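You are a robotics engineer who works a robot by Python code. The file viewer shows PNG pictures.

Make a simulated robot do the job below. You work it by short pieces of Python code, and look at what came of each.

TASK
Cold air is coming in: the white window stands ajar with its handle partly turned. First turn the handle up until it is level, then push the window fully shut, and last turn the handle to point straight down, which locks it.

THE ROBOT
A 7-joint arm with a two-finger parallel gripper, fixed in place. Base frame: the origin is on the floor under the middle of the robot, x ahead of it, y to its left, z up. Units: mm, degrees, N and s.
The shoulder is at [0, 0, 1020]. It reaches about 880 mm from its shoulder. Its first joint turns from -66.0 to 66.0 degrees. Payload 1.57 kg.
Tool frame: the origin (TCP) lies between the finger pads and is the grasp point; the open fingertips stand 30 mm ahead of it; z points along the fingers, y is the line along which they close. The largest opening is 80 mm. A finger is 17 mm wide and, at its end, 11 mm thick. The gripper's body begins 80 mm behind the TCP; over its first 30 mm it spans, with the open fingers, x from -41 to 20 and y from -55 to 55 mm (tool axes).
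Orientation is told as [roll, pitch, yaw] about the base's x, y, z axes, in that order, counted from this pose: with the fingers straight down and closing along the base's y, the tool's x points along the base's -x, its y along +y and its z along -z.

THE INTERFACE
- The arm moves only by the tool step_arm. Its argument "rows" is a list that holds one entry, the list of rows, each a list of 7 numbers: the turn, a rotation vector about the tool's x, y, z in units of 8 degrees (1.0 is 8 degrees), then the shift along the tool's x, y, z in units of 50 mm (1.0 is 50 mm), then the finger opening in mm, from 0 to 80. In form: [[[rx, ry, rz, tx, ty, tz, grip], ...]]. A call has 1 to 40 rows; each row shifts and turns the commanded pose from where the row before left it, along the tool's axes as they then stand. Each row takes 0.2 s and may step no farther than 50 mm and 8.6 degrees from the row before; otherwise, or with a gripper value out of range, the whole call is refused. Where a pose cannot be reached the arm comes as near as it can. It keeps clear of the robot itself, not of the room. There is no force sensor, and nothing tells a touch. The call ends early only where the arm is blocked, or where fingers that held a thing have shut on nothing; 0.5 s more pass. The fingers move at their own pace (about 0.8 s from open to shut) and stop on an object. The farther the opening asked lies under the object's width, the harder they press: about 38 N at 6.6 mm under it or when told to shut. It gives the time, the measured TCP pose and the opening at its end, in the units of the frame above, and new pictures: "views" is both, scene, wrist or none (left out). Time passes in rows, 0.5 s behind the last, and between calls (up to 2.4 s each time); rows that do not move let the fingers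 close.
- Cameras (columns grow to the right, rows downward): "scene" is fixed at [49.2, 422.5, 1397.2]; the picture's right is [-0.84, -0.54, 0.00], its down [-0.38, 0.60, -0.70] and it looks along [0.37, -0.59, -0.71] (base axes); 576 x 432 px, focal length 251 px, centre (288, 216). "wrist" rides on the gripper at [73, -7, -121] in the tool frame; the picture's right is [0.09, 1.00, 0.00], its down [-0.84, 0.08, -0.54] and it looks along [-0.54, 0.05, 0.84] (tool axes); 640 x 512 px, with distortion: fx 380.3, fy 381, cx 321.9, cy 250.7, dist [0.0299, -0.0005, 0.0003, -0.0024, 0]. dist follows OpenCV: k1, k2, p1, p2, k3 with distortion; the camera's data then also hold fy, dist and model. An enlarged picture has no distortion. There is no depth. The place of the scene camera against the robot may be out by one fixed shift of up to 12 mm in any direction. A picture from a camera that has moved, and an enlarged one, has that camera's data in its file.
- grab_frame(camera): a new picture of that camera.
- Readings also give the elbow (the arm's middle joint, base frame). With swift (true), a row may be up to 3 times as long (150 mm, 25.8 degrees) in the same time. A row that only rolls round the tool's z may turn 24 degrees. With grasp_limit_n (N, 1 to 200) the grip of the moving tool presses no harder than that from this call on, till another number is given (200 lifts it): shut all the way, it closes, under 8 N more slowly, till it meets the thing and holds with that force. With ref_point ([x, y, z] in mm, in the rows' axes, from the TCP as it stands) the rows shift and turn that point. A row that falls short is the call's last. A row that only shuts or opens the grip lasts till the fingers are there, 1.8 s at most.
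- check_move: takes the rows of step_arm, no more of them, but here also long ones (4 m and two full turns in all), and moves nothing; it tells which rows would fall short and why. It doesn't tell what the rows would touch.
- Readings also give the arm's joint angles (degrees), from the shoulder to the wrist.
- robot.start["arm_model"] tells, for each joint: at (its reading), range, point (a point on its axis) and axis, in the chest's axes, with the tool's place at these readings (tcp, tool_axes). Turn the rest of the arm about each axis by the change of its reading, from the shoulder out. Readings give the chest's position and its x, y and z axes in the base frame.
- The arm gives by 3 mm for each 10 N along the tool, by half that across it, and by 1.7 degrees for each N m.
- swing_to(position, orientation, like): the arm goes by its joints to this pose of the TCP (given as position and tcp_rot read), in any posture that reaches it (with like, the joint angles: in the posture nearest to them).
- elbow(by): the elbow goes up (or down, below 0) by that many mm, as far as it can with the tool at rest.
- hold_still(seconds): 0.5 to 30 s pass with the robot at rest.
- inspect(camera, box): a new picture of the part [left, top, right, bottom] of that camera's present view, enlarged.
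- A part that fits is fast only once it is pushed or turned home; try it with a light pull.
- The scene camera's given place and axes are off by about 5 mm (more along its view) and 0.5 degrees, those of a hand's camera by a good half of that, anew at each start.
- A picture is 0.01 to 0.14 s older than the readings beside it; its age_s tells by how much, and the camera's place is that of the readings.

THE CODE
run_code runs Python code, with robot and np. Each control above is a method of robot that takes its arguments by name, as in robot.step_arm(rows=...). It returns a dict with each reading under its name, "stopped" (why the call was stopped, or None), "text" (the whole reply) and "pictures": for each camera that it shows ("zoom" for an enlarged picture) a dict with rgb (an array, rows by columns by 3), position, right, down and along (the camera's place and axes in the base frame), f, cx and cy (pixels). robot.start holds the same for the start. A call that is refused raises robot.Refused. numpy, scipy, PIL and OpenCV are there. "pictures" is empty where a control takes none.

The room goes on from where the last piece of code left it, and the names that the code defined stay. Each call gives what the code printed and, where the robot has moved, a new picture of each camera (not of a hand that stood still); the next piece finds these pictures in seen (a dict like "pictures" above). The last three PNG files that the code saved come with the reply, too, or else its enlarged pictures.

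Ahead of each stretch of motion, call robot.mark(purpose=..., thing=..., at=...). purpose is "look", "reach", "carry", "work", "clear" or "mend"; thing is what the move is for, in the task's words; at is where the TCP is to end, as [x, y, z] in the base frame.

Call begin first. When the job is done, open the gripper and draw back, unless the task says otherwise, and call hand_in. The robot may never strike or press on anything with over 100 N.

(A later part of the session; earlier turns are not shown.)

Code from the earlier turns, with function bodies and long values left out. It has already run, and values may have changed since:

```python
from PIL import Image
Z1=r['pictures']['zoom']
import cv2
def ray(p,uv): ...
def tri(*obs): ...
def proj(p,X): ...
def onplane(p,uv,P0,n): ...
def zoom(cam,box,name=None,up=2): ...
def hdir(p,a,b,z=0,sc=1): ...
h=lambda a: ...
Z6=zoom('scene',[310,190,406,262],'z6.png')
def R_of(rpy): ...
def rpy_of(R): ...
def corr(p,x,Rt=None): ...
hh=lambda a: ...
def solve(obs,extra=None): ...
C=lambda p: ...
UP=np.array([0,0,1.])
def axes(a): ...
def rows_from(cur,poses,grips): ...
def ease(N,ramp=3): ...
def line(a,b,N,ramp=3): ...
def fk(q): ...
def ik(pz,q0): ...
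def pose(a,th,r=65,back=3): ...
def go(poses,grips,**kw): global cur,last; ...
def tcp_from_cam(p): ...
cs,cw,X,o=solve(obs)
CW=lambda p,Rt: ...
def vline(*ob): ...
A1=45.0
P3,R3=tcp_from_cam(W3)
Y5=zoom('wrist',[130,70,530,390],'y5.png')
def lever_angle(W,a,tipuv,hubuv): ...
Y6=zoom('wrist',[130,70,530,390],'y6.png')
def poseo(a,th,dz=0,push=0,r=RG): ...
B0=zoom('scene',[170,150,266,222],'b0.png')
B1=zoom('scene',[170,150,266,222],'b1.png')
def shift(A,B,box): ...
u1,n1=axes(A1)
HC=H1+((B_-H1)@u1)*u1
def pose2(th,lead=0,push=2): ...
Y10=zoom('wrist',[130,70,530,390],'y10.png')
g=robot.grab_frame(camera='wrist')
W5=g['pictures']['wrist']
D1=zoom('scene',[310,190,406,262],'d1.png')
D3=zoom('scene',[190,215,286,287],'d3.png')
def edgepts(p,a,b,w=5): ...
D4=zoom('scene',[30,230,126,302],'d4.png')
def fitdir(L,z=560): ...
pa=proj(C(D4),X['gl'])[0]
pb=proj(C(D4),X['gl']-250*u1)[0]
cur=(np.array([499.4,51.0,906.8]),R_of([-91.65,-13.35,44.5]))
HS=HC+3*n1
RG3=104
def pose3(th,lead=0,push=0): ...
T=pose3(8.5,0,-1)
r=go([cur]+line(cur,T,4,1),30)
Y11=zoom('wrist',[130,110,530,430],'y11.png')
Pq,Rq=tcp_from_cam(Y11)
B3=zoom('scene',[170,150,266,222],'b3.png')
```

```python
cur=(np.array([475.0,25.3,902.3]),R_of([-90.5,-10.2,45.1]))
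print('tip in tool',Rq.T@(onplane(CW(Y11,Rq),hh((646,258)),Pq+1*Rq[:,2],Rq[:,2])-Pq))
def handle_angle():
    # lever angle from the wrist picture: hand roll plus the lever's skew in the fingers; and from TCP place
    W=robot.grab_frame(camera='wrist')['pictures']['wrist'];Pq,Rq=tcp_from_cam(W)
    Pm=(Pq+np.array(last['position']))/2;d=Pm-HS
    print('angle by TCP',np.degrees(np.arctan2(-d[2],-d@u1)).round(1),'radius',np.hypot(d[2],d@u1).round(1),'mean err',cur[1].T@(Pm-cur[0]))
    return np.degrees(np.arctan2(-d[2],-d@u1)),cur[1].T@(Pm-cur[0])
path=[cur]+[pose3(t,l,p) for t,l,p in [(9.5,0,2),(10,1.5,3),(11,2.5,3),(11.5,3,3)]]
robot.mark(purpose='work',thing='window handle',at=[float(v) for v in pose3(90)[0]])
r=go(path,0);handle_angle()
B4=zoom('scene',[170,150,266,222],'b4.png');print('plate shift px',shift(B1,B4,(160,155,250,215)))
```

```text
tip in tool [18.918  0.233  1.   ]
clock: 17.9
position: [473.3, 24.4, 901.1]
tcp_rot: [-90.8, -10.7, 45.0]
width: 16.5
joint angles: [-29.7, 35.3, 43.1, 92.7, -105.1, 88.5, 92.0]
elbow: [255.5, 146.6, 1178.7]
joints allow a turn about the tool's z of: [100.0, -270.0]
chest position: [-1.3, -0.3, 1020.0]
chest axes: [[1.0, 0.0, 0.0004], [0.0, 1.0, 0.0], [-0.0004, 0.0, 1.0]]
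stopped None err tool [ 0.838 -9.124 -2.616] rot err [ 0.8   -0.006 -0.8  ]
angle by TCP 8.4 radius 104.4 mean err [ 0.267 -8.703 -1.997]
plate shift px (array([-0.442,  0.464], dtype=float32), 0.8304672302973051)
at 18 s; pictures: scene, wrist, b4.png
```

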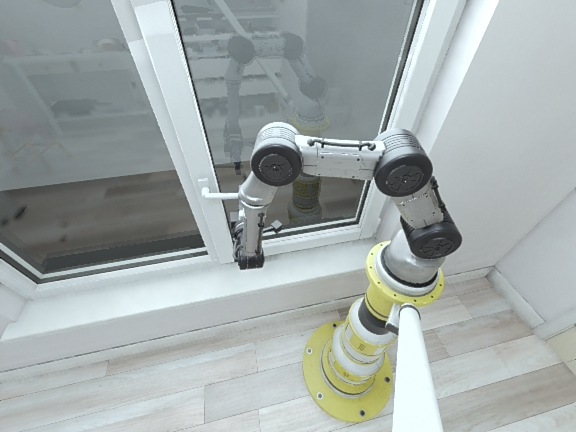

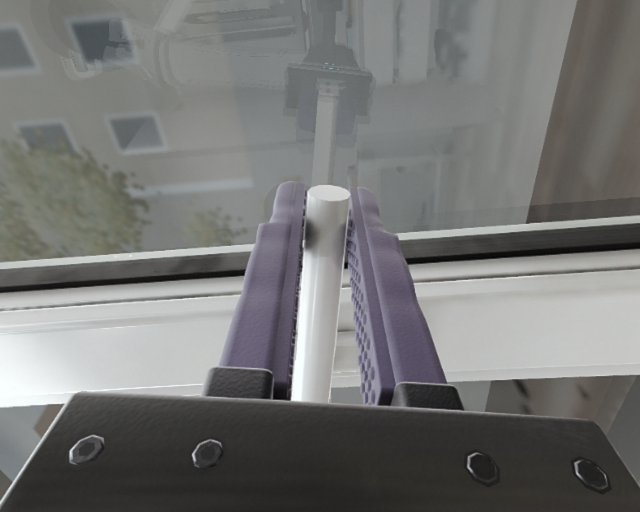

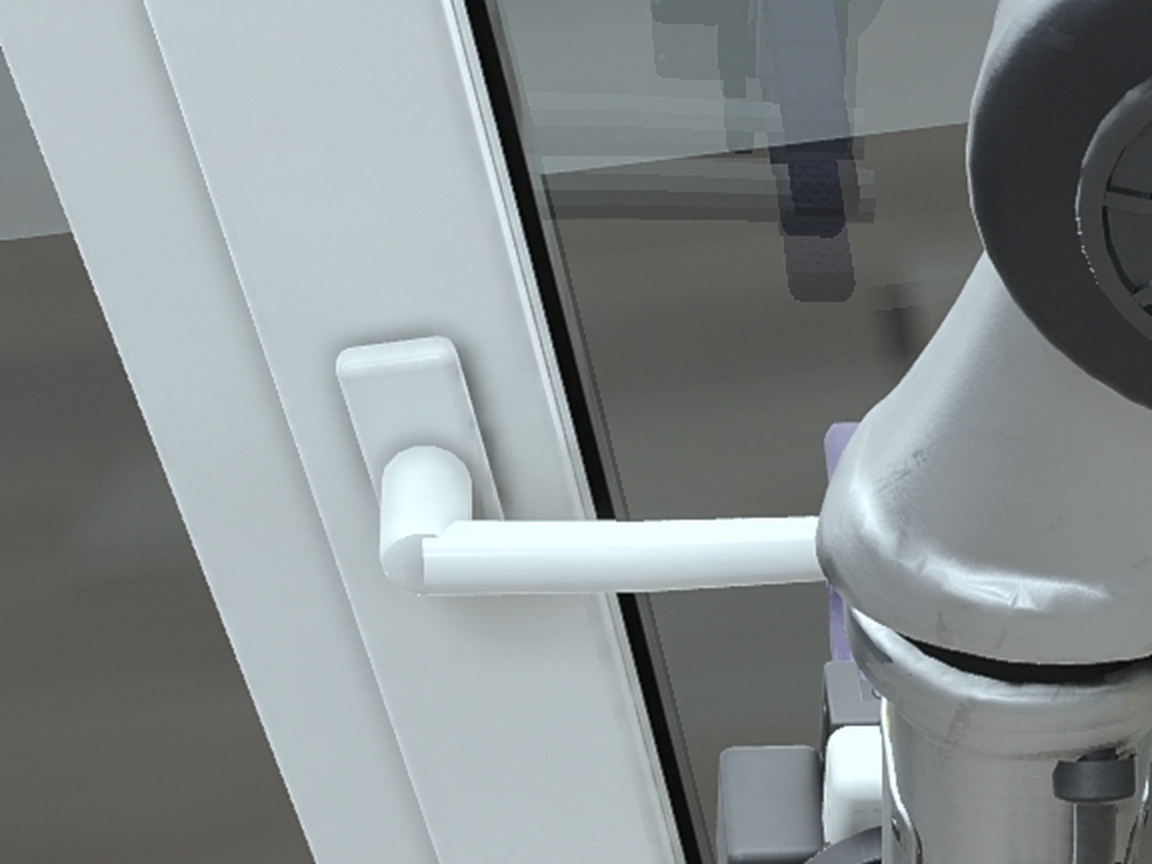

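```python
def crop(p,box,k=8,lo_=None):
    l,t,r_,b=box;a=p['rgb'][t:b,l:r_].astype(float)
    if lo_: a=np.clip((a-lo_)*255/(235-lo_),0,255)
    return cv2.resize(a.astype(np.uint8),None,fx=k,fy=k,interpolation=cv2.INTER_CUBIC)
Image.fromarray(np.hstack([crop(Y5,(220,110,310,220),7,100),crop(Y6,(220,110,310,220),7,100)])).save('k.png')
for uv in [(486,328),(486,340),(486,356),(486,243),(300,360),(300,375)]:
    o_,d_=ray(CW(Y5,R3),hh(uv))
    print(uv,[((o_+d_*t-HS)@np.array([u1,n1,UP]).T).round() for t in(300,320,340,360)])
D1=zoom('scene',[310,190,406,262]);D3=zoom('scene',[190,215,286,287],'d3.png');D4=zoom('scene',[30,230,126,302])
print('sash',fitdir([(D1,edgepts(D1,(2,255),(285,207))),(D3,edgepts(D3,(450,152),(574,131)))]))
print('fixed',fitdir([(D4,edgepts(D4,pa+(pb-pa)*.05,pb,8)),(D3,edgepts(D3,(2,257),(108,239)))]))
D5=zoom('scene',[170,225,266,297],'d5.png')
for nm,B in [('B0',B0),('B3 free',B3),('B4',B4)]:
    print(nm,'plate',shift(B1,B,(160,160,240,195))[0],'static',shift(B1,B,(2,80,60,160))[0])
```

```text
(486, 328) [array([-18., -30.,  18.]), array([ -7., -47.,  19.]), array([  4., -63.,  20.]), array([ 15., -80.,  21.])]
(486, 340) [array([-16., -28.,  18.]), array([ -4., -45.,  19.]), array([  7., -62.,  20.]), array([ 18., -78.,  21.])]
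(486, 356) [array([-13., -26.,  18.]), array([ -1., -43.,  19.]), array([ 10., -59.,  19.]), array([ 22., -76.,  20.])]
(486, 243) [array([-35., -40.,  19.]), array([-25., -58.,  20.]), array([-15., -75.,  21.]), array([ -5., -92.,  22.])]
(300, 360) [array([-12., -20.,  61.]), array([ -1., -36.,  64.]), array([ 11., -52.,  68.]), array([ 22., -68.,  72.])]
(300, 375) [array([ -9., -18.,  60.]), array([  2., -34.,  64.]), array([ 14., -49.,  68.]), array([ 26., -65.,  72.])]
sash (np.float64(44.916286955386596), np.float64(-414.29632418207717), np.float64(0.0904195886566802))
fixed (np.float64(44.91769629136537), np.float64(-390.7530507698174), np.float64(0.07345382477597256))
B0 plate [0.07  0.076] static [-0.136 -0.232]
B3 free plate [-0.06   0.191] static [-0.242 -0.167]
B4 plate [-0.353  0.411] static [-0.458  0.472]
at 18 s; pictures: k.png, d3.png, d5.png
```

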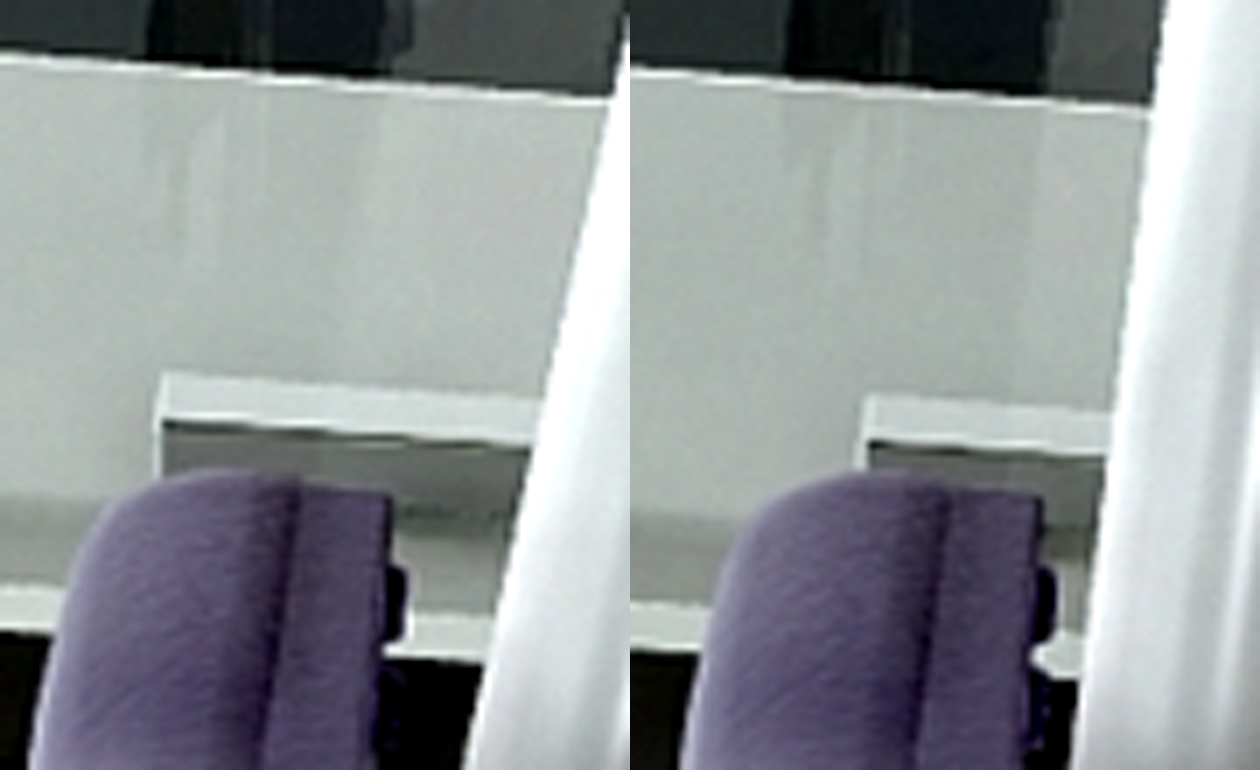

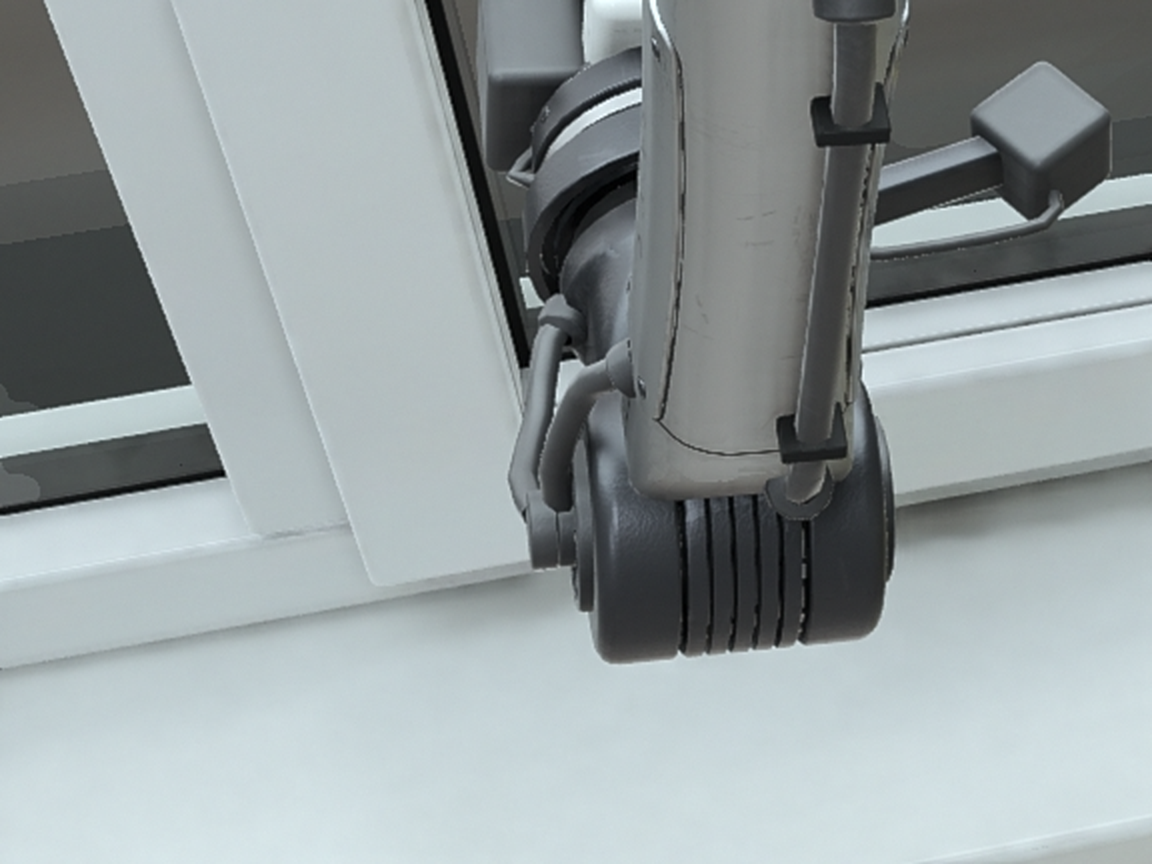

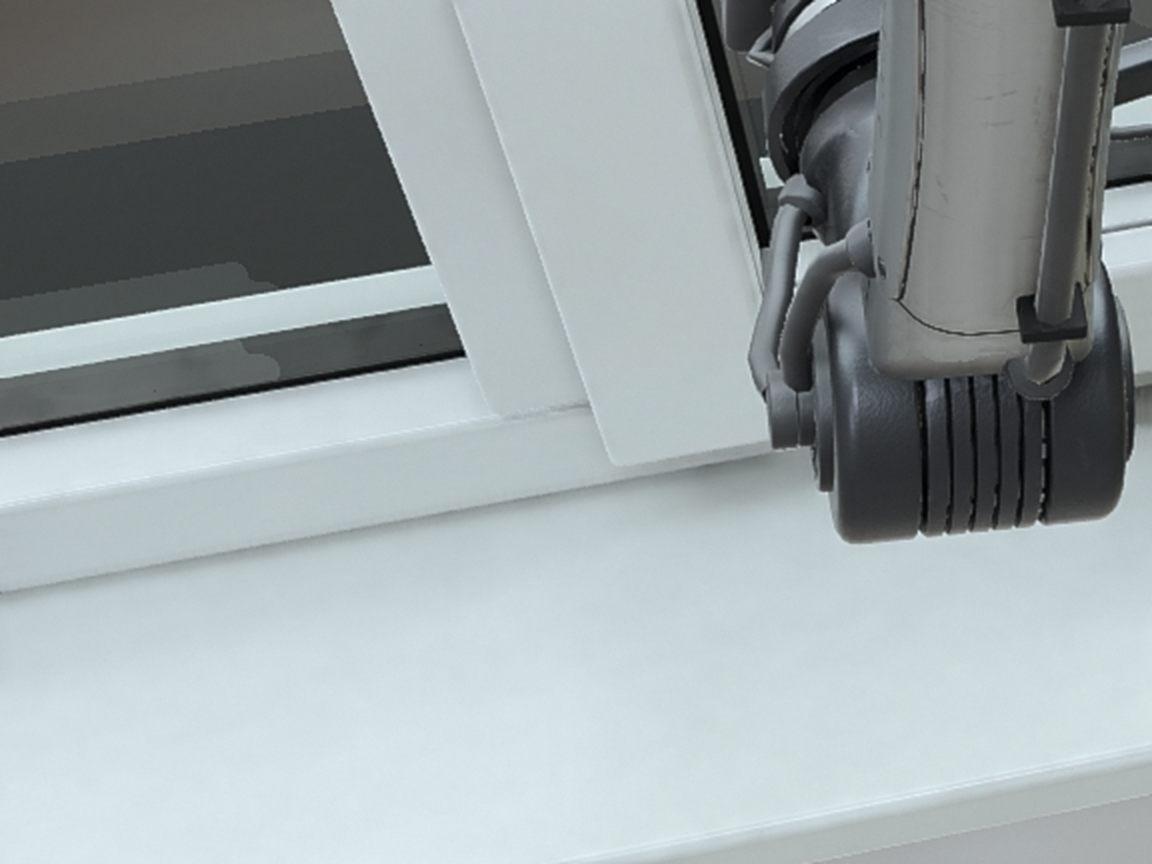

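```python
def lever_scene(B):
    g=cv2.cvtColor(B['rgb'],cv2.COLOR_RGB2GRAY).astype(float);o=[]
    for x in range(340,390,2):
        c=g[245:330,x];dd=np.diff(c);k=dd.argmax();sl=slice(k-1,k+2);y1=np.sum(np.arange(len(dd))[sl]*dd[sl])/dd[sl].sum()
        k=dd.argmin();sl=slice(k-1,k+2);y2=np.sum(np.arange(len(dd))[sl]*dd[sl])/dd[sl].sum()
        d=onplane(C(B),(x+.5,246+(y1+y2)/2),HS,n1)-HS;o.append(np.degrees(np.arctan2(-d[2],-d@u1)))
    return np.median(o)
print(lever_scene(B3),lever_scene(B4))
r=go([pose3(11.5,4.5,3),pose3(11.5,6,3)],0);handle_angle()
B5=zoom('scene',[170,150,266,222],'b5.png');print(lever_scene(B5),shift(B1,B5,(160,160,240,195))[0])
```

```text
6.789649744060238 7.3109353220990965
clock: 18.6
position: [473.7, 24.8, 899.4]
tcp_rot: [-90.9, -11.3, 45.1]
width: 16.5
joint angles: [-29.7, 35.4, 43.2, 92.5, -105.1, 88.5, 92.6]
elbow: [253.6, 148.8, 1179.6]
joints allow a turn about the tool's z of: [100.0, -270.0]
chest position: [-1.3, -0.3, 1020.0]
chest axes: [[1.0, 0.0, 0.0004], [0.0, 1.0, 0.0], [-0.0004, 0.0, 1.0]]
stopped None err tool [  0.623 -10.346  -2.616] rot err [ 0.88  -0.1   -0.199]
angle by TCP 9.3 radius 104.0 mean err [ -0.043 -10.07   -1.797]
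7.862958056041854 [-0.302  0.45 ]
at 19 s; pictures: scene, wrist, b5.png
```

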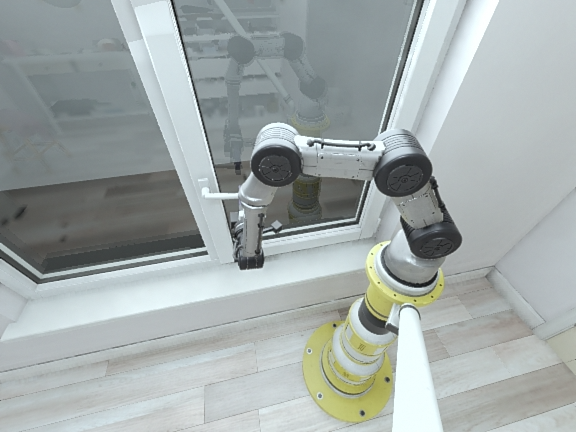

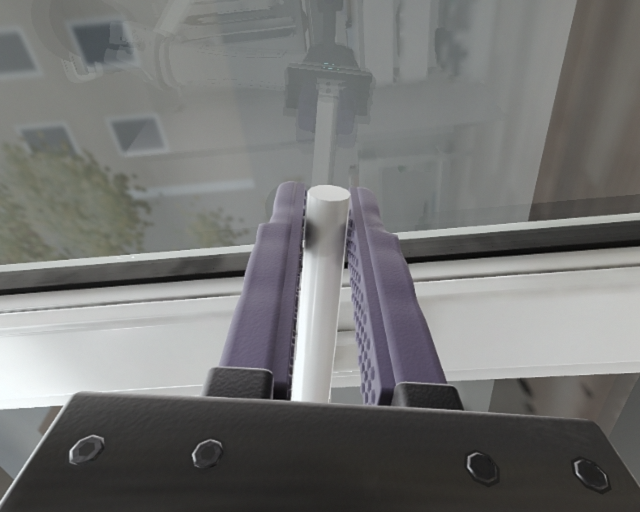

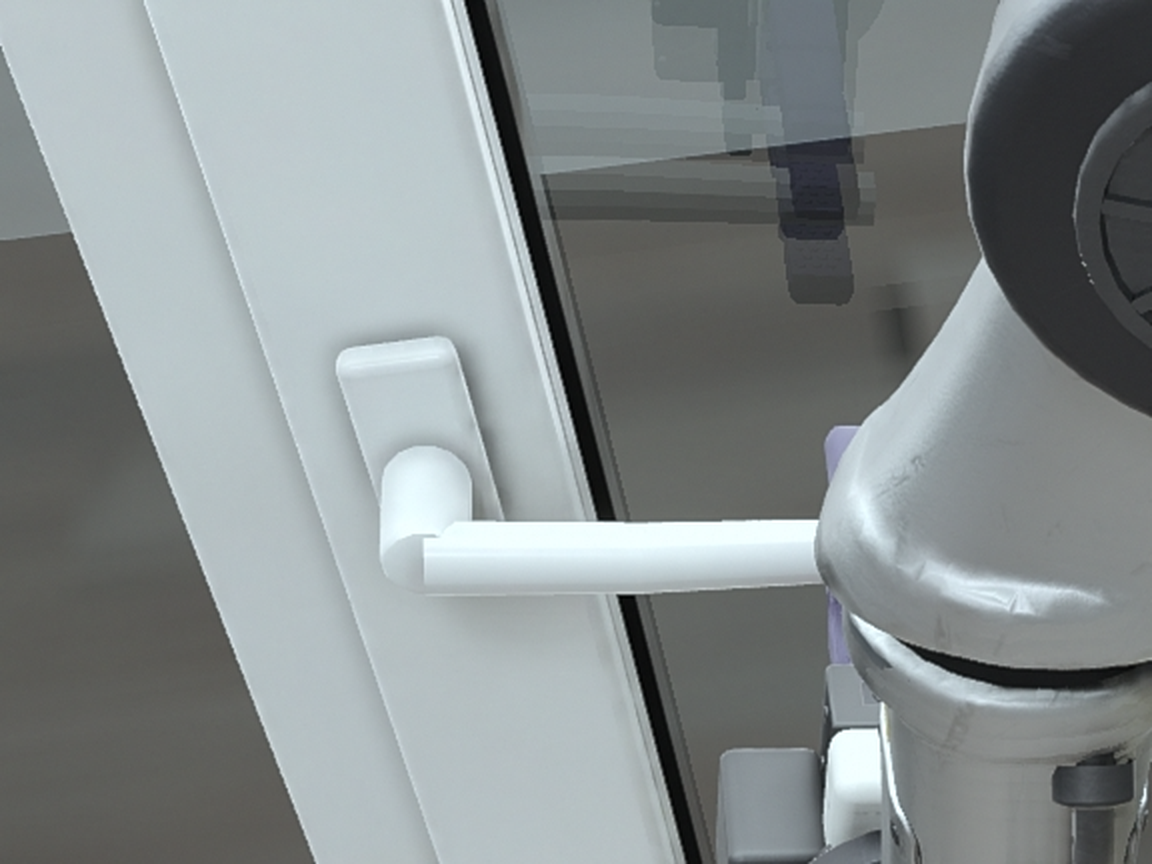

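```python
last=robot.hold_still(seconds=1.0);print(last['text']);handle_angle()
B6=zoom('scene',[170,150,266,222]);print(lever_scene(B6),shift(B1,B6,(160,160,240,195))[0])
Y12=zoom('wrist',[270,170,390,266],'y12.png')
```

```text
clock: 19.6
position: [473.8, 24.8, 899.2]
tcp_rot: [-90.9, -11.3, 45.0]
width: 16.5
joint angles: [-29.7, 35.5, 43.2, 92.5, -105.1, 88.5, 92.7]
elbow: [253.6, 148.8, 1179.6]
chest position: [-1.3, -0.3, 1020.0]
chest axes: [[1.0, 0.0, 0.0004], [0.0, 1.0, 0.0], [-0.0004, 0.0, 1.0]]
angle by TCP 9.4 radius 104.1 mean err [-0.021 -9.86  -1.767]
8.03588179282761 [-0.413  0.459]
at 20 s; pictures: scene, wrist, y12.png
```

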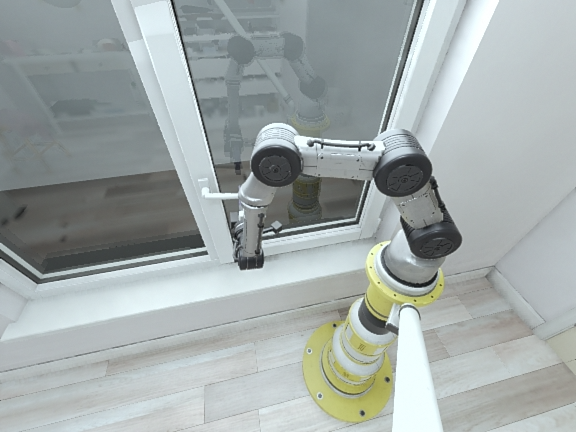

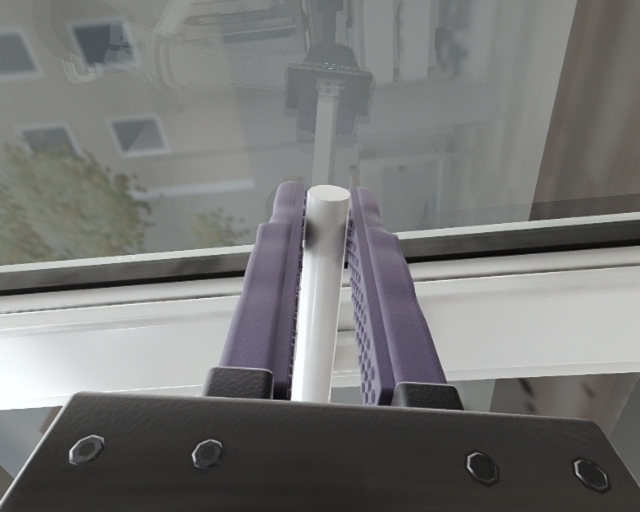

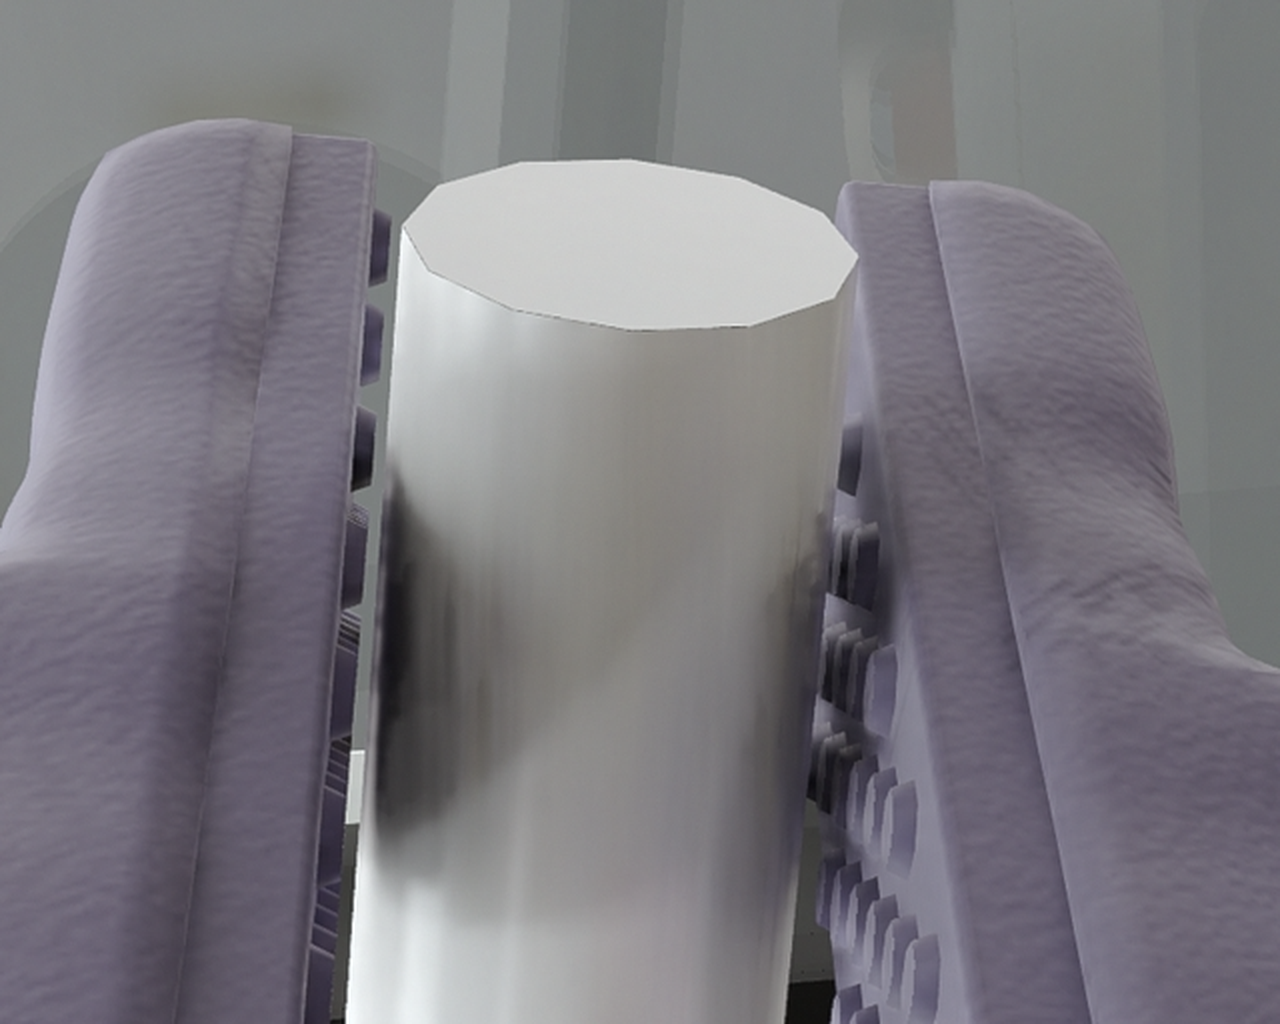

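```python
r=go([pose3(11.8,7,3),pose3(12.2,8,3),pose3(12.6,8.5,3)],0);handle_angle()
B7=zoom('scene',[170,150,266,222],'b7.png');print(lever_scene(B7),shift(B1,B7,(160,160,240,195))[0])
```

```text
clock: 20.4
position: [475.6, 25.8, 896.2]
tcp_rot: [-91.3, -12.6, 45.0]
width: 16.5
joint angles: [-29.7, 36.0, 43.5, 91.8, -105.0, 88.9, 94.2]
elbow: [257.7, 147.4, 1173.9]
joints allow a turn about the tool's z of: [80.0, -270.0]
chest position: [-1.3, -0.4, 1020.0]
chest axes: [[1.0, 0.0, 0.0004], [0.0, 1.0, 0.0001], [-0.0004, -0.0001, 1.0]]
stopped None err tool [ -0.783 -11.283  -1.98 ] rot err [ 1.3 -0.   0. ]
angle by TCP 10.9 radius 103.8 mean err [ -0.291 -11.595  -1.477]
9.330115467857565 [-0.396  0.446]
at 20 s; pictures: scene, wrist, b7.png
```

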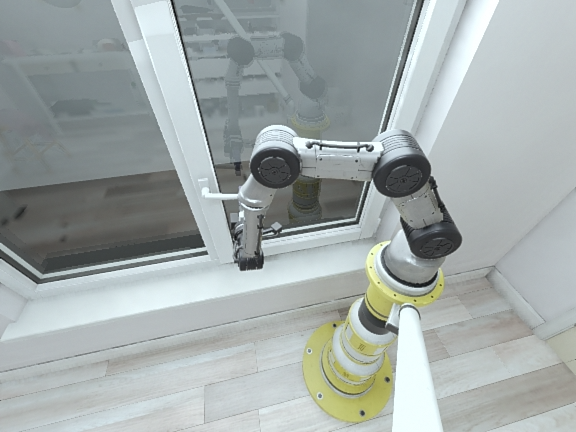

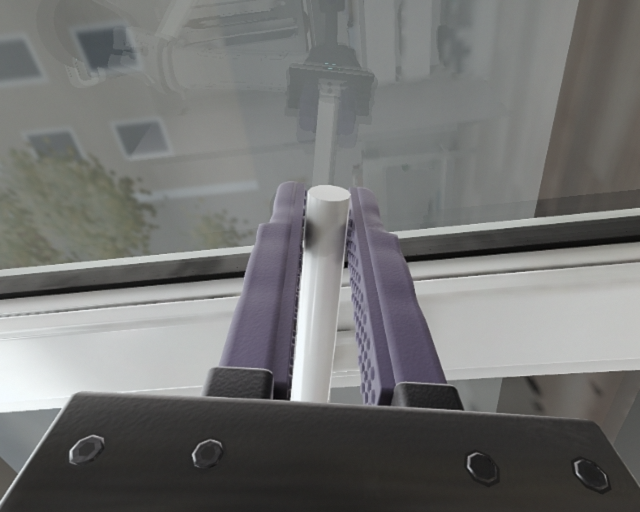

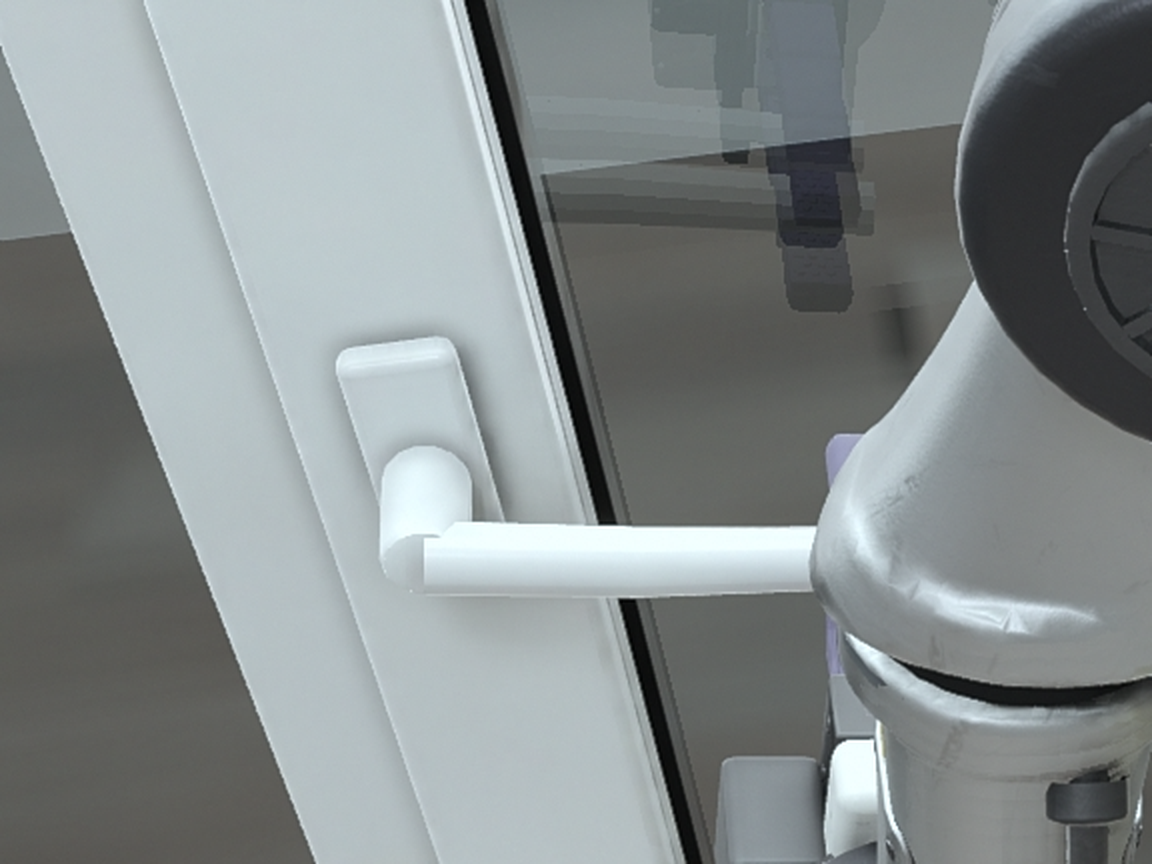

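```python
ths=12.6+(22-12.6)*ease(7,1)
r=go([pose3(t,9,4) for t in ths],0);handle_angle()
B8=zoom('scene',[170,150,266,222],'b8.png');print(shift(B1,B8,(160,160,240,195))[0])
```

```text
clock: 22.1
position: [477.9, 27.9, 879.2]
tcp_rot: [-91.3, -22.4, 44.8]
width: 16.4
joint angles: [-30.0, 38.7, 44.9, 87.7, -104.4, 89.0, 103.8]
elbow: [261.6, 151.9, 1154.6]
joints allow a turn about the tool's z of: [70.0, -280.0]
chest position: [-1.4, -0.4, 1020.0]
chest axes: [[1.0, 0.0, 0.0006], [0.0, 1.0, 0.0001], [-0.0006, -0.0001, 1.0]]
stopped None err tool [  0.86  -11.676  -2.839] rot err [1.376 0.19  0.398]
angle by TCP 20.9 radius 104.2 mean err [  0.148 -10.969  -3.039]
[-0.709  0.514]
at 22 s; pictures: scene, wrist, b8.png
```

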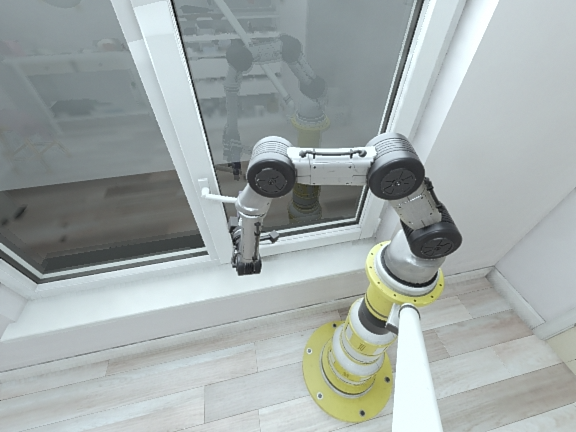

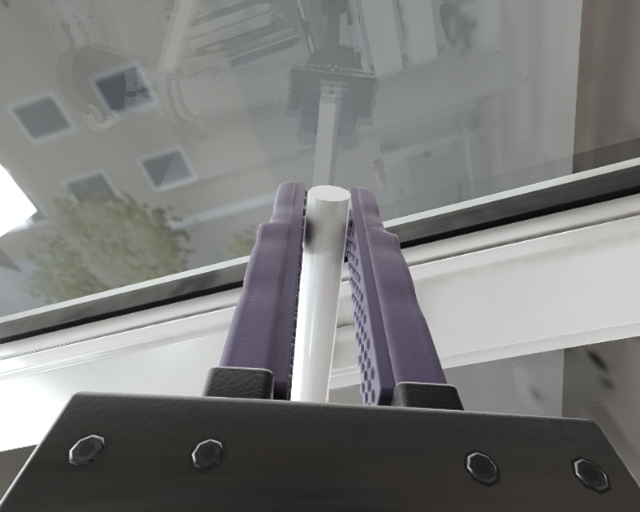

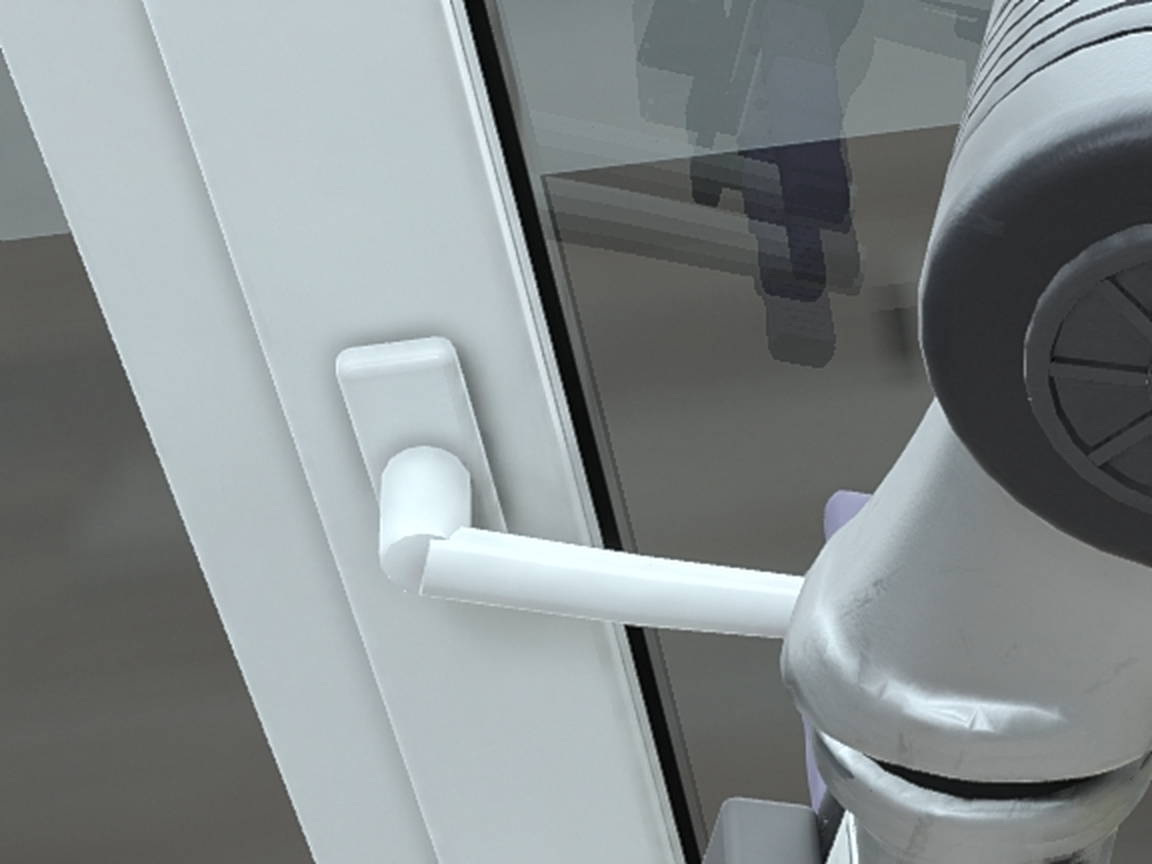

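```python
p1=[pose3(t,10,4) for t in 22+(45-22)*ease(13,1)]
p2=[pose3(t,10,4-2*(t-45)/38) for t in 45+(83-45)*ease(20,1)]
print(robot.check_move(rows=[rows_from(cur,p1+p2+[pose3(90,11,2)],0)])['text'])
r=go(p1,0);a_,e_=handle_angle()
if r['stopped'] is None and abs(e_[1])<13 and r['width']<17.5:
    r=go(p2,0);a_,e_=handle_angle()
B9=zoom('scene',[170,165,266,237],'b9.png')
Y13=zoom('wrist',[130,110,530,430],'y13.png')
```

```text
every row is in reach
clock: 25.0
position: [495.6, 45.7, 843.5]
tcp_rot: [-91.3, -45.5, 44.7]
width: 16.4
joint angles: [-30.9, 44.7, 46.5, 77.5, -102.8, 88.3, 124.3]
elbow: [270.0, 160.6, 1121.1]
joints allow a turn about the tool's z of: [50.0, -300.0]
chest position: [-0.5, -1.0, 1021.0]
chest axes: [[1.0, 0.0, 0.0006], [0.0, 1.0, 0.0001], [-0.0006, -0.0001, 1.0]]
stopped None err tool [ -1.028 -10.442  -2.909] rot err [1.513 0.217 0.498]
angle by TCP 44.7 radius 102.8 mean err [ -1.165 -10.53   -2.569]
clock: 29.3
position: [538.0, 87.2, 813.8]
tcp_rot: [-91.9, -82.2, 45.2]
width: 16.4
joint angles: [-32.8, 53.6, 45.0, 60.3, -100.1, 86.4, 151.5]
elbow: [275.1, 178.3, 1073.3]
joints allow a turn about the tool's z of: [20.0, -330.0]
chest position: [-0.4, -1.2, 1021.0]
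chest axes: [[1.0, 0.0, 0.0005], [0.0, 1.0, 0.0003], [-0.0005, -0.0003, 1.0]]
stopped None err tool [ -0.88  -11.241  -0.273] rot err [ 1.702 -0.039 -0.799]
angle by TCP 82.1 radius 103.1 mean err [ -0.889 -11.672   0.033]
at 29 s; pictures: scene, wrist, b9.png, y13.png
```

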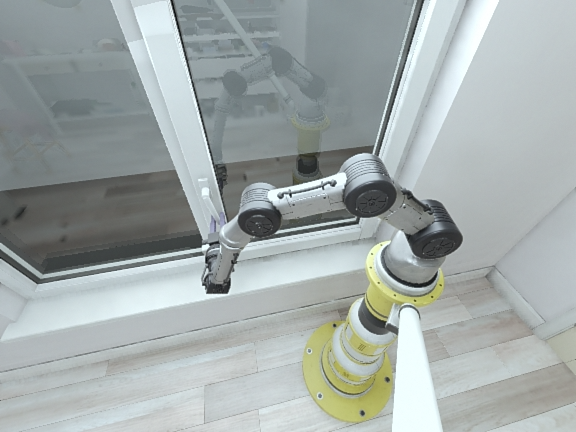

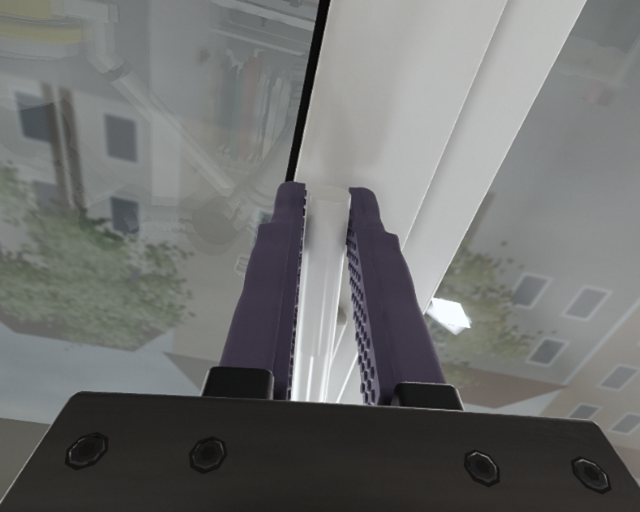

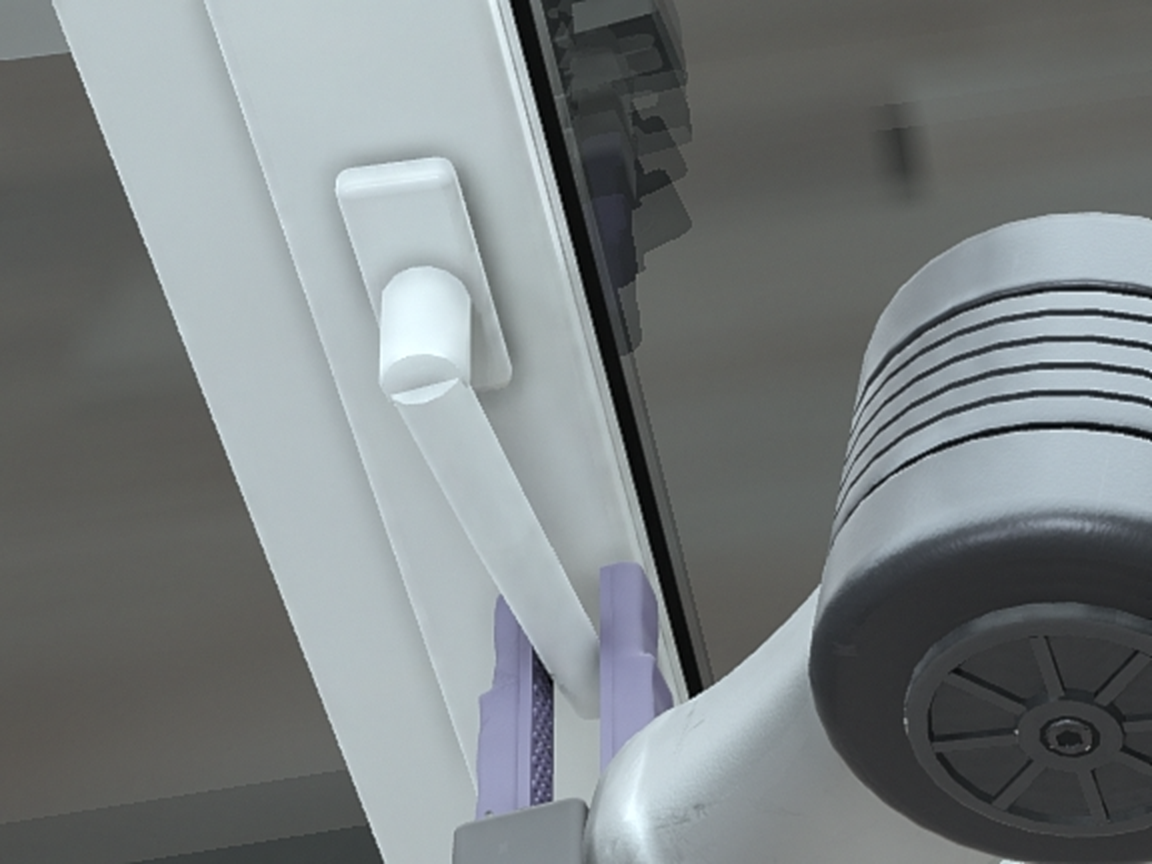

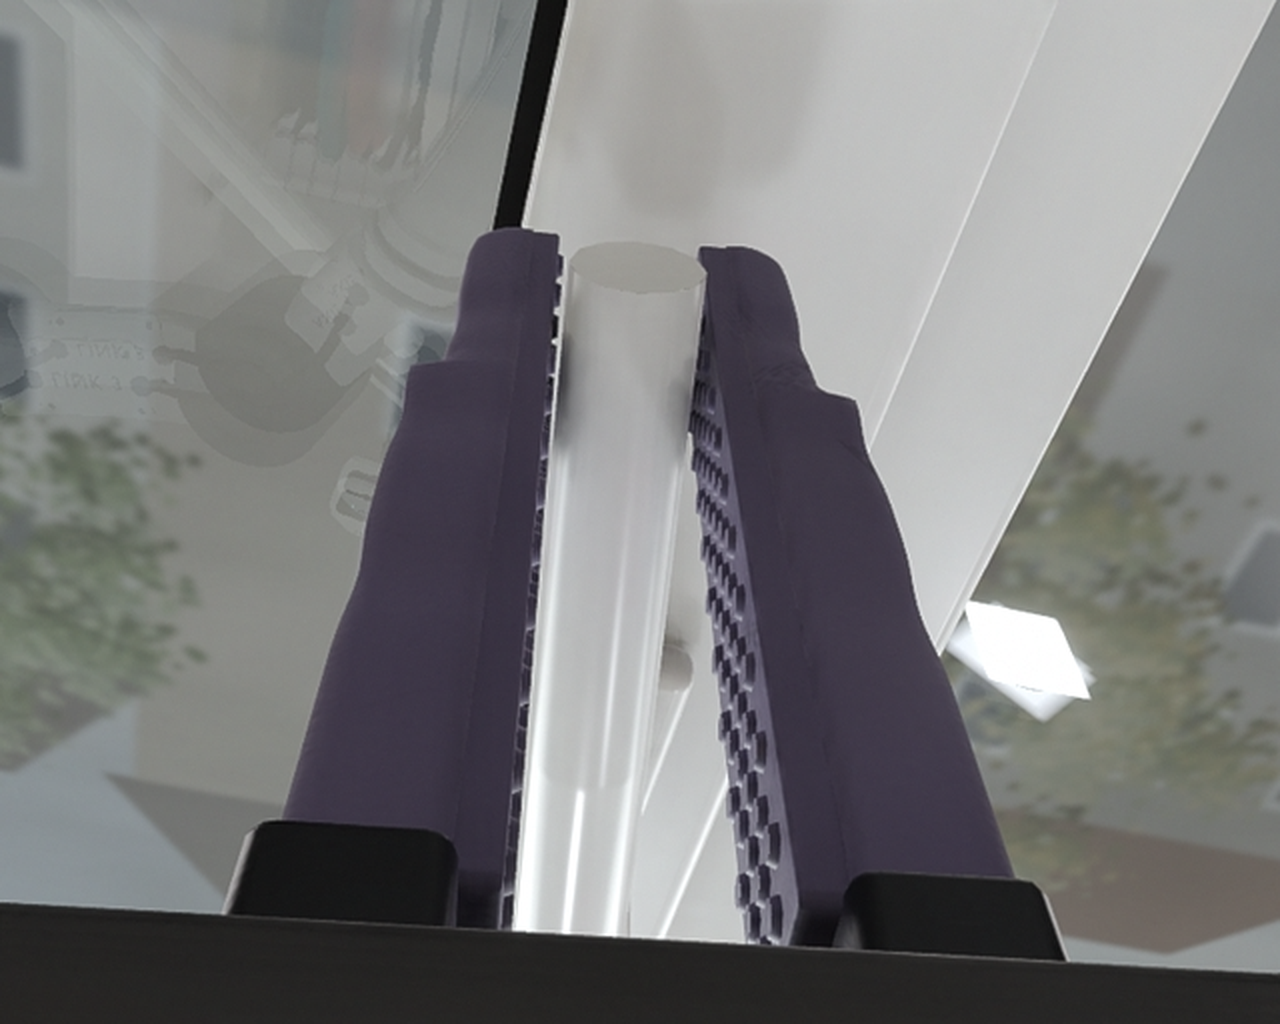

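```python
def ang_in(p,a,b,off):
    Pq,Rq=tcp_from_cam(p)
    A=onplane(CW(p,Rq),hh(a),HS-off*n1,n1);B=onplane(CW(p,Rq),hh(b),HS-off*n1,n1);d=A-B
    return np.degrees(np.arctan2(-d[2],-d@u1))
print('lever',ang_in(Y13,(637,267),(573,930),0),'edge',ang_in(Y13,(1056,0),(873,443),43))
d=onplane(C(B9),hh((555,640)),HS,n1)-onplane(C(B9),hh((432,400)),HS,n1);print('scene',np.degrees(np.arctan2(-d[2],-d@u1)))
r=go([pose3(t,10.5,2) for t in 83+(90.8-83)*ease(6,1)],0);handle_angle()
B10=zoom('scene',[170,165,266,237],'b10.png')
Y14=zoom('wrist',[130,110,530,430],'y14.png')
```

```text
lever 81.32354458388357 edge 89.89738187671236
scene 82.39756869317601
clock: 30.7
position: [546.5, 97.2, 813.2]
tcp_rot: [-175.2, -90.0, 128.7]
width: 16.4
joint angles: [-33.1, 55.1, 44.3, 56.9, -99.5, 85.9, 156.6]
elbow: [275.0, 180.0, 1065.9]
joints allow a turn about the tool's z of: [20.0, -330.0]
chest position: [-0.4, -1.1, 1021.0]
chest axes: [[1.0, 0.0, 0.0005], [0.0, 1.0, 0.0002], [-0.0005, -0.0002, 1.0]]
stopped None err tool [ -1.22  -12.652  -1.334] rot err [ 1.5  -0.01 -0.8 ]
angle by TCP 90.0 radius 102.8 mean err [ -1.174 -11.941  -0.854]
at 31 s; pictures: scene, wrist, b10.png, y14.png
```

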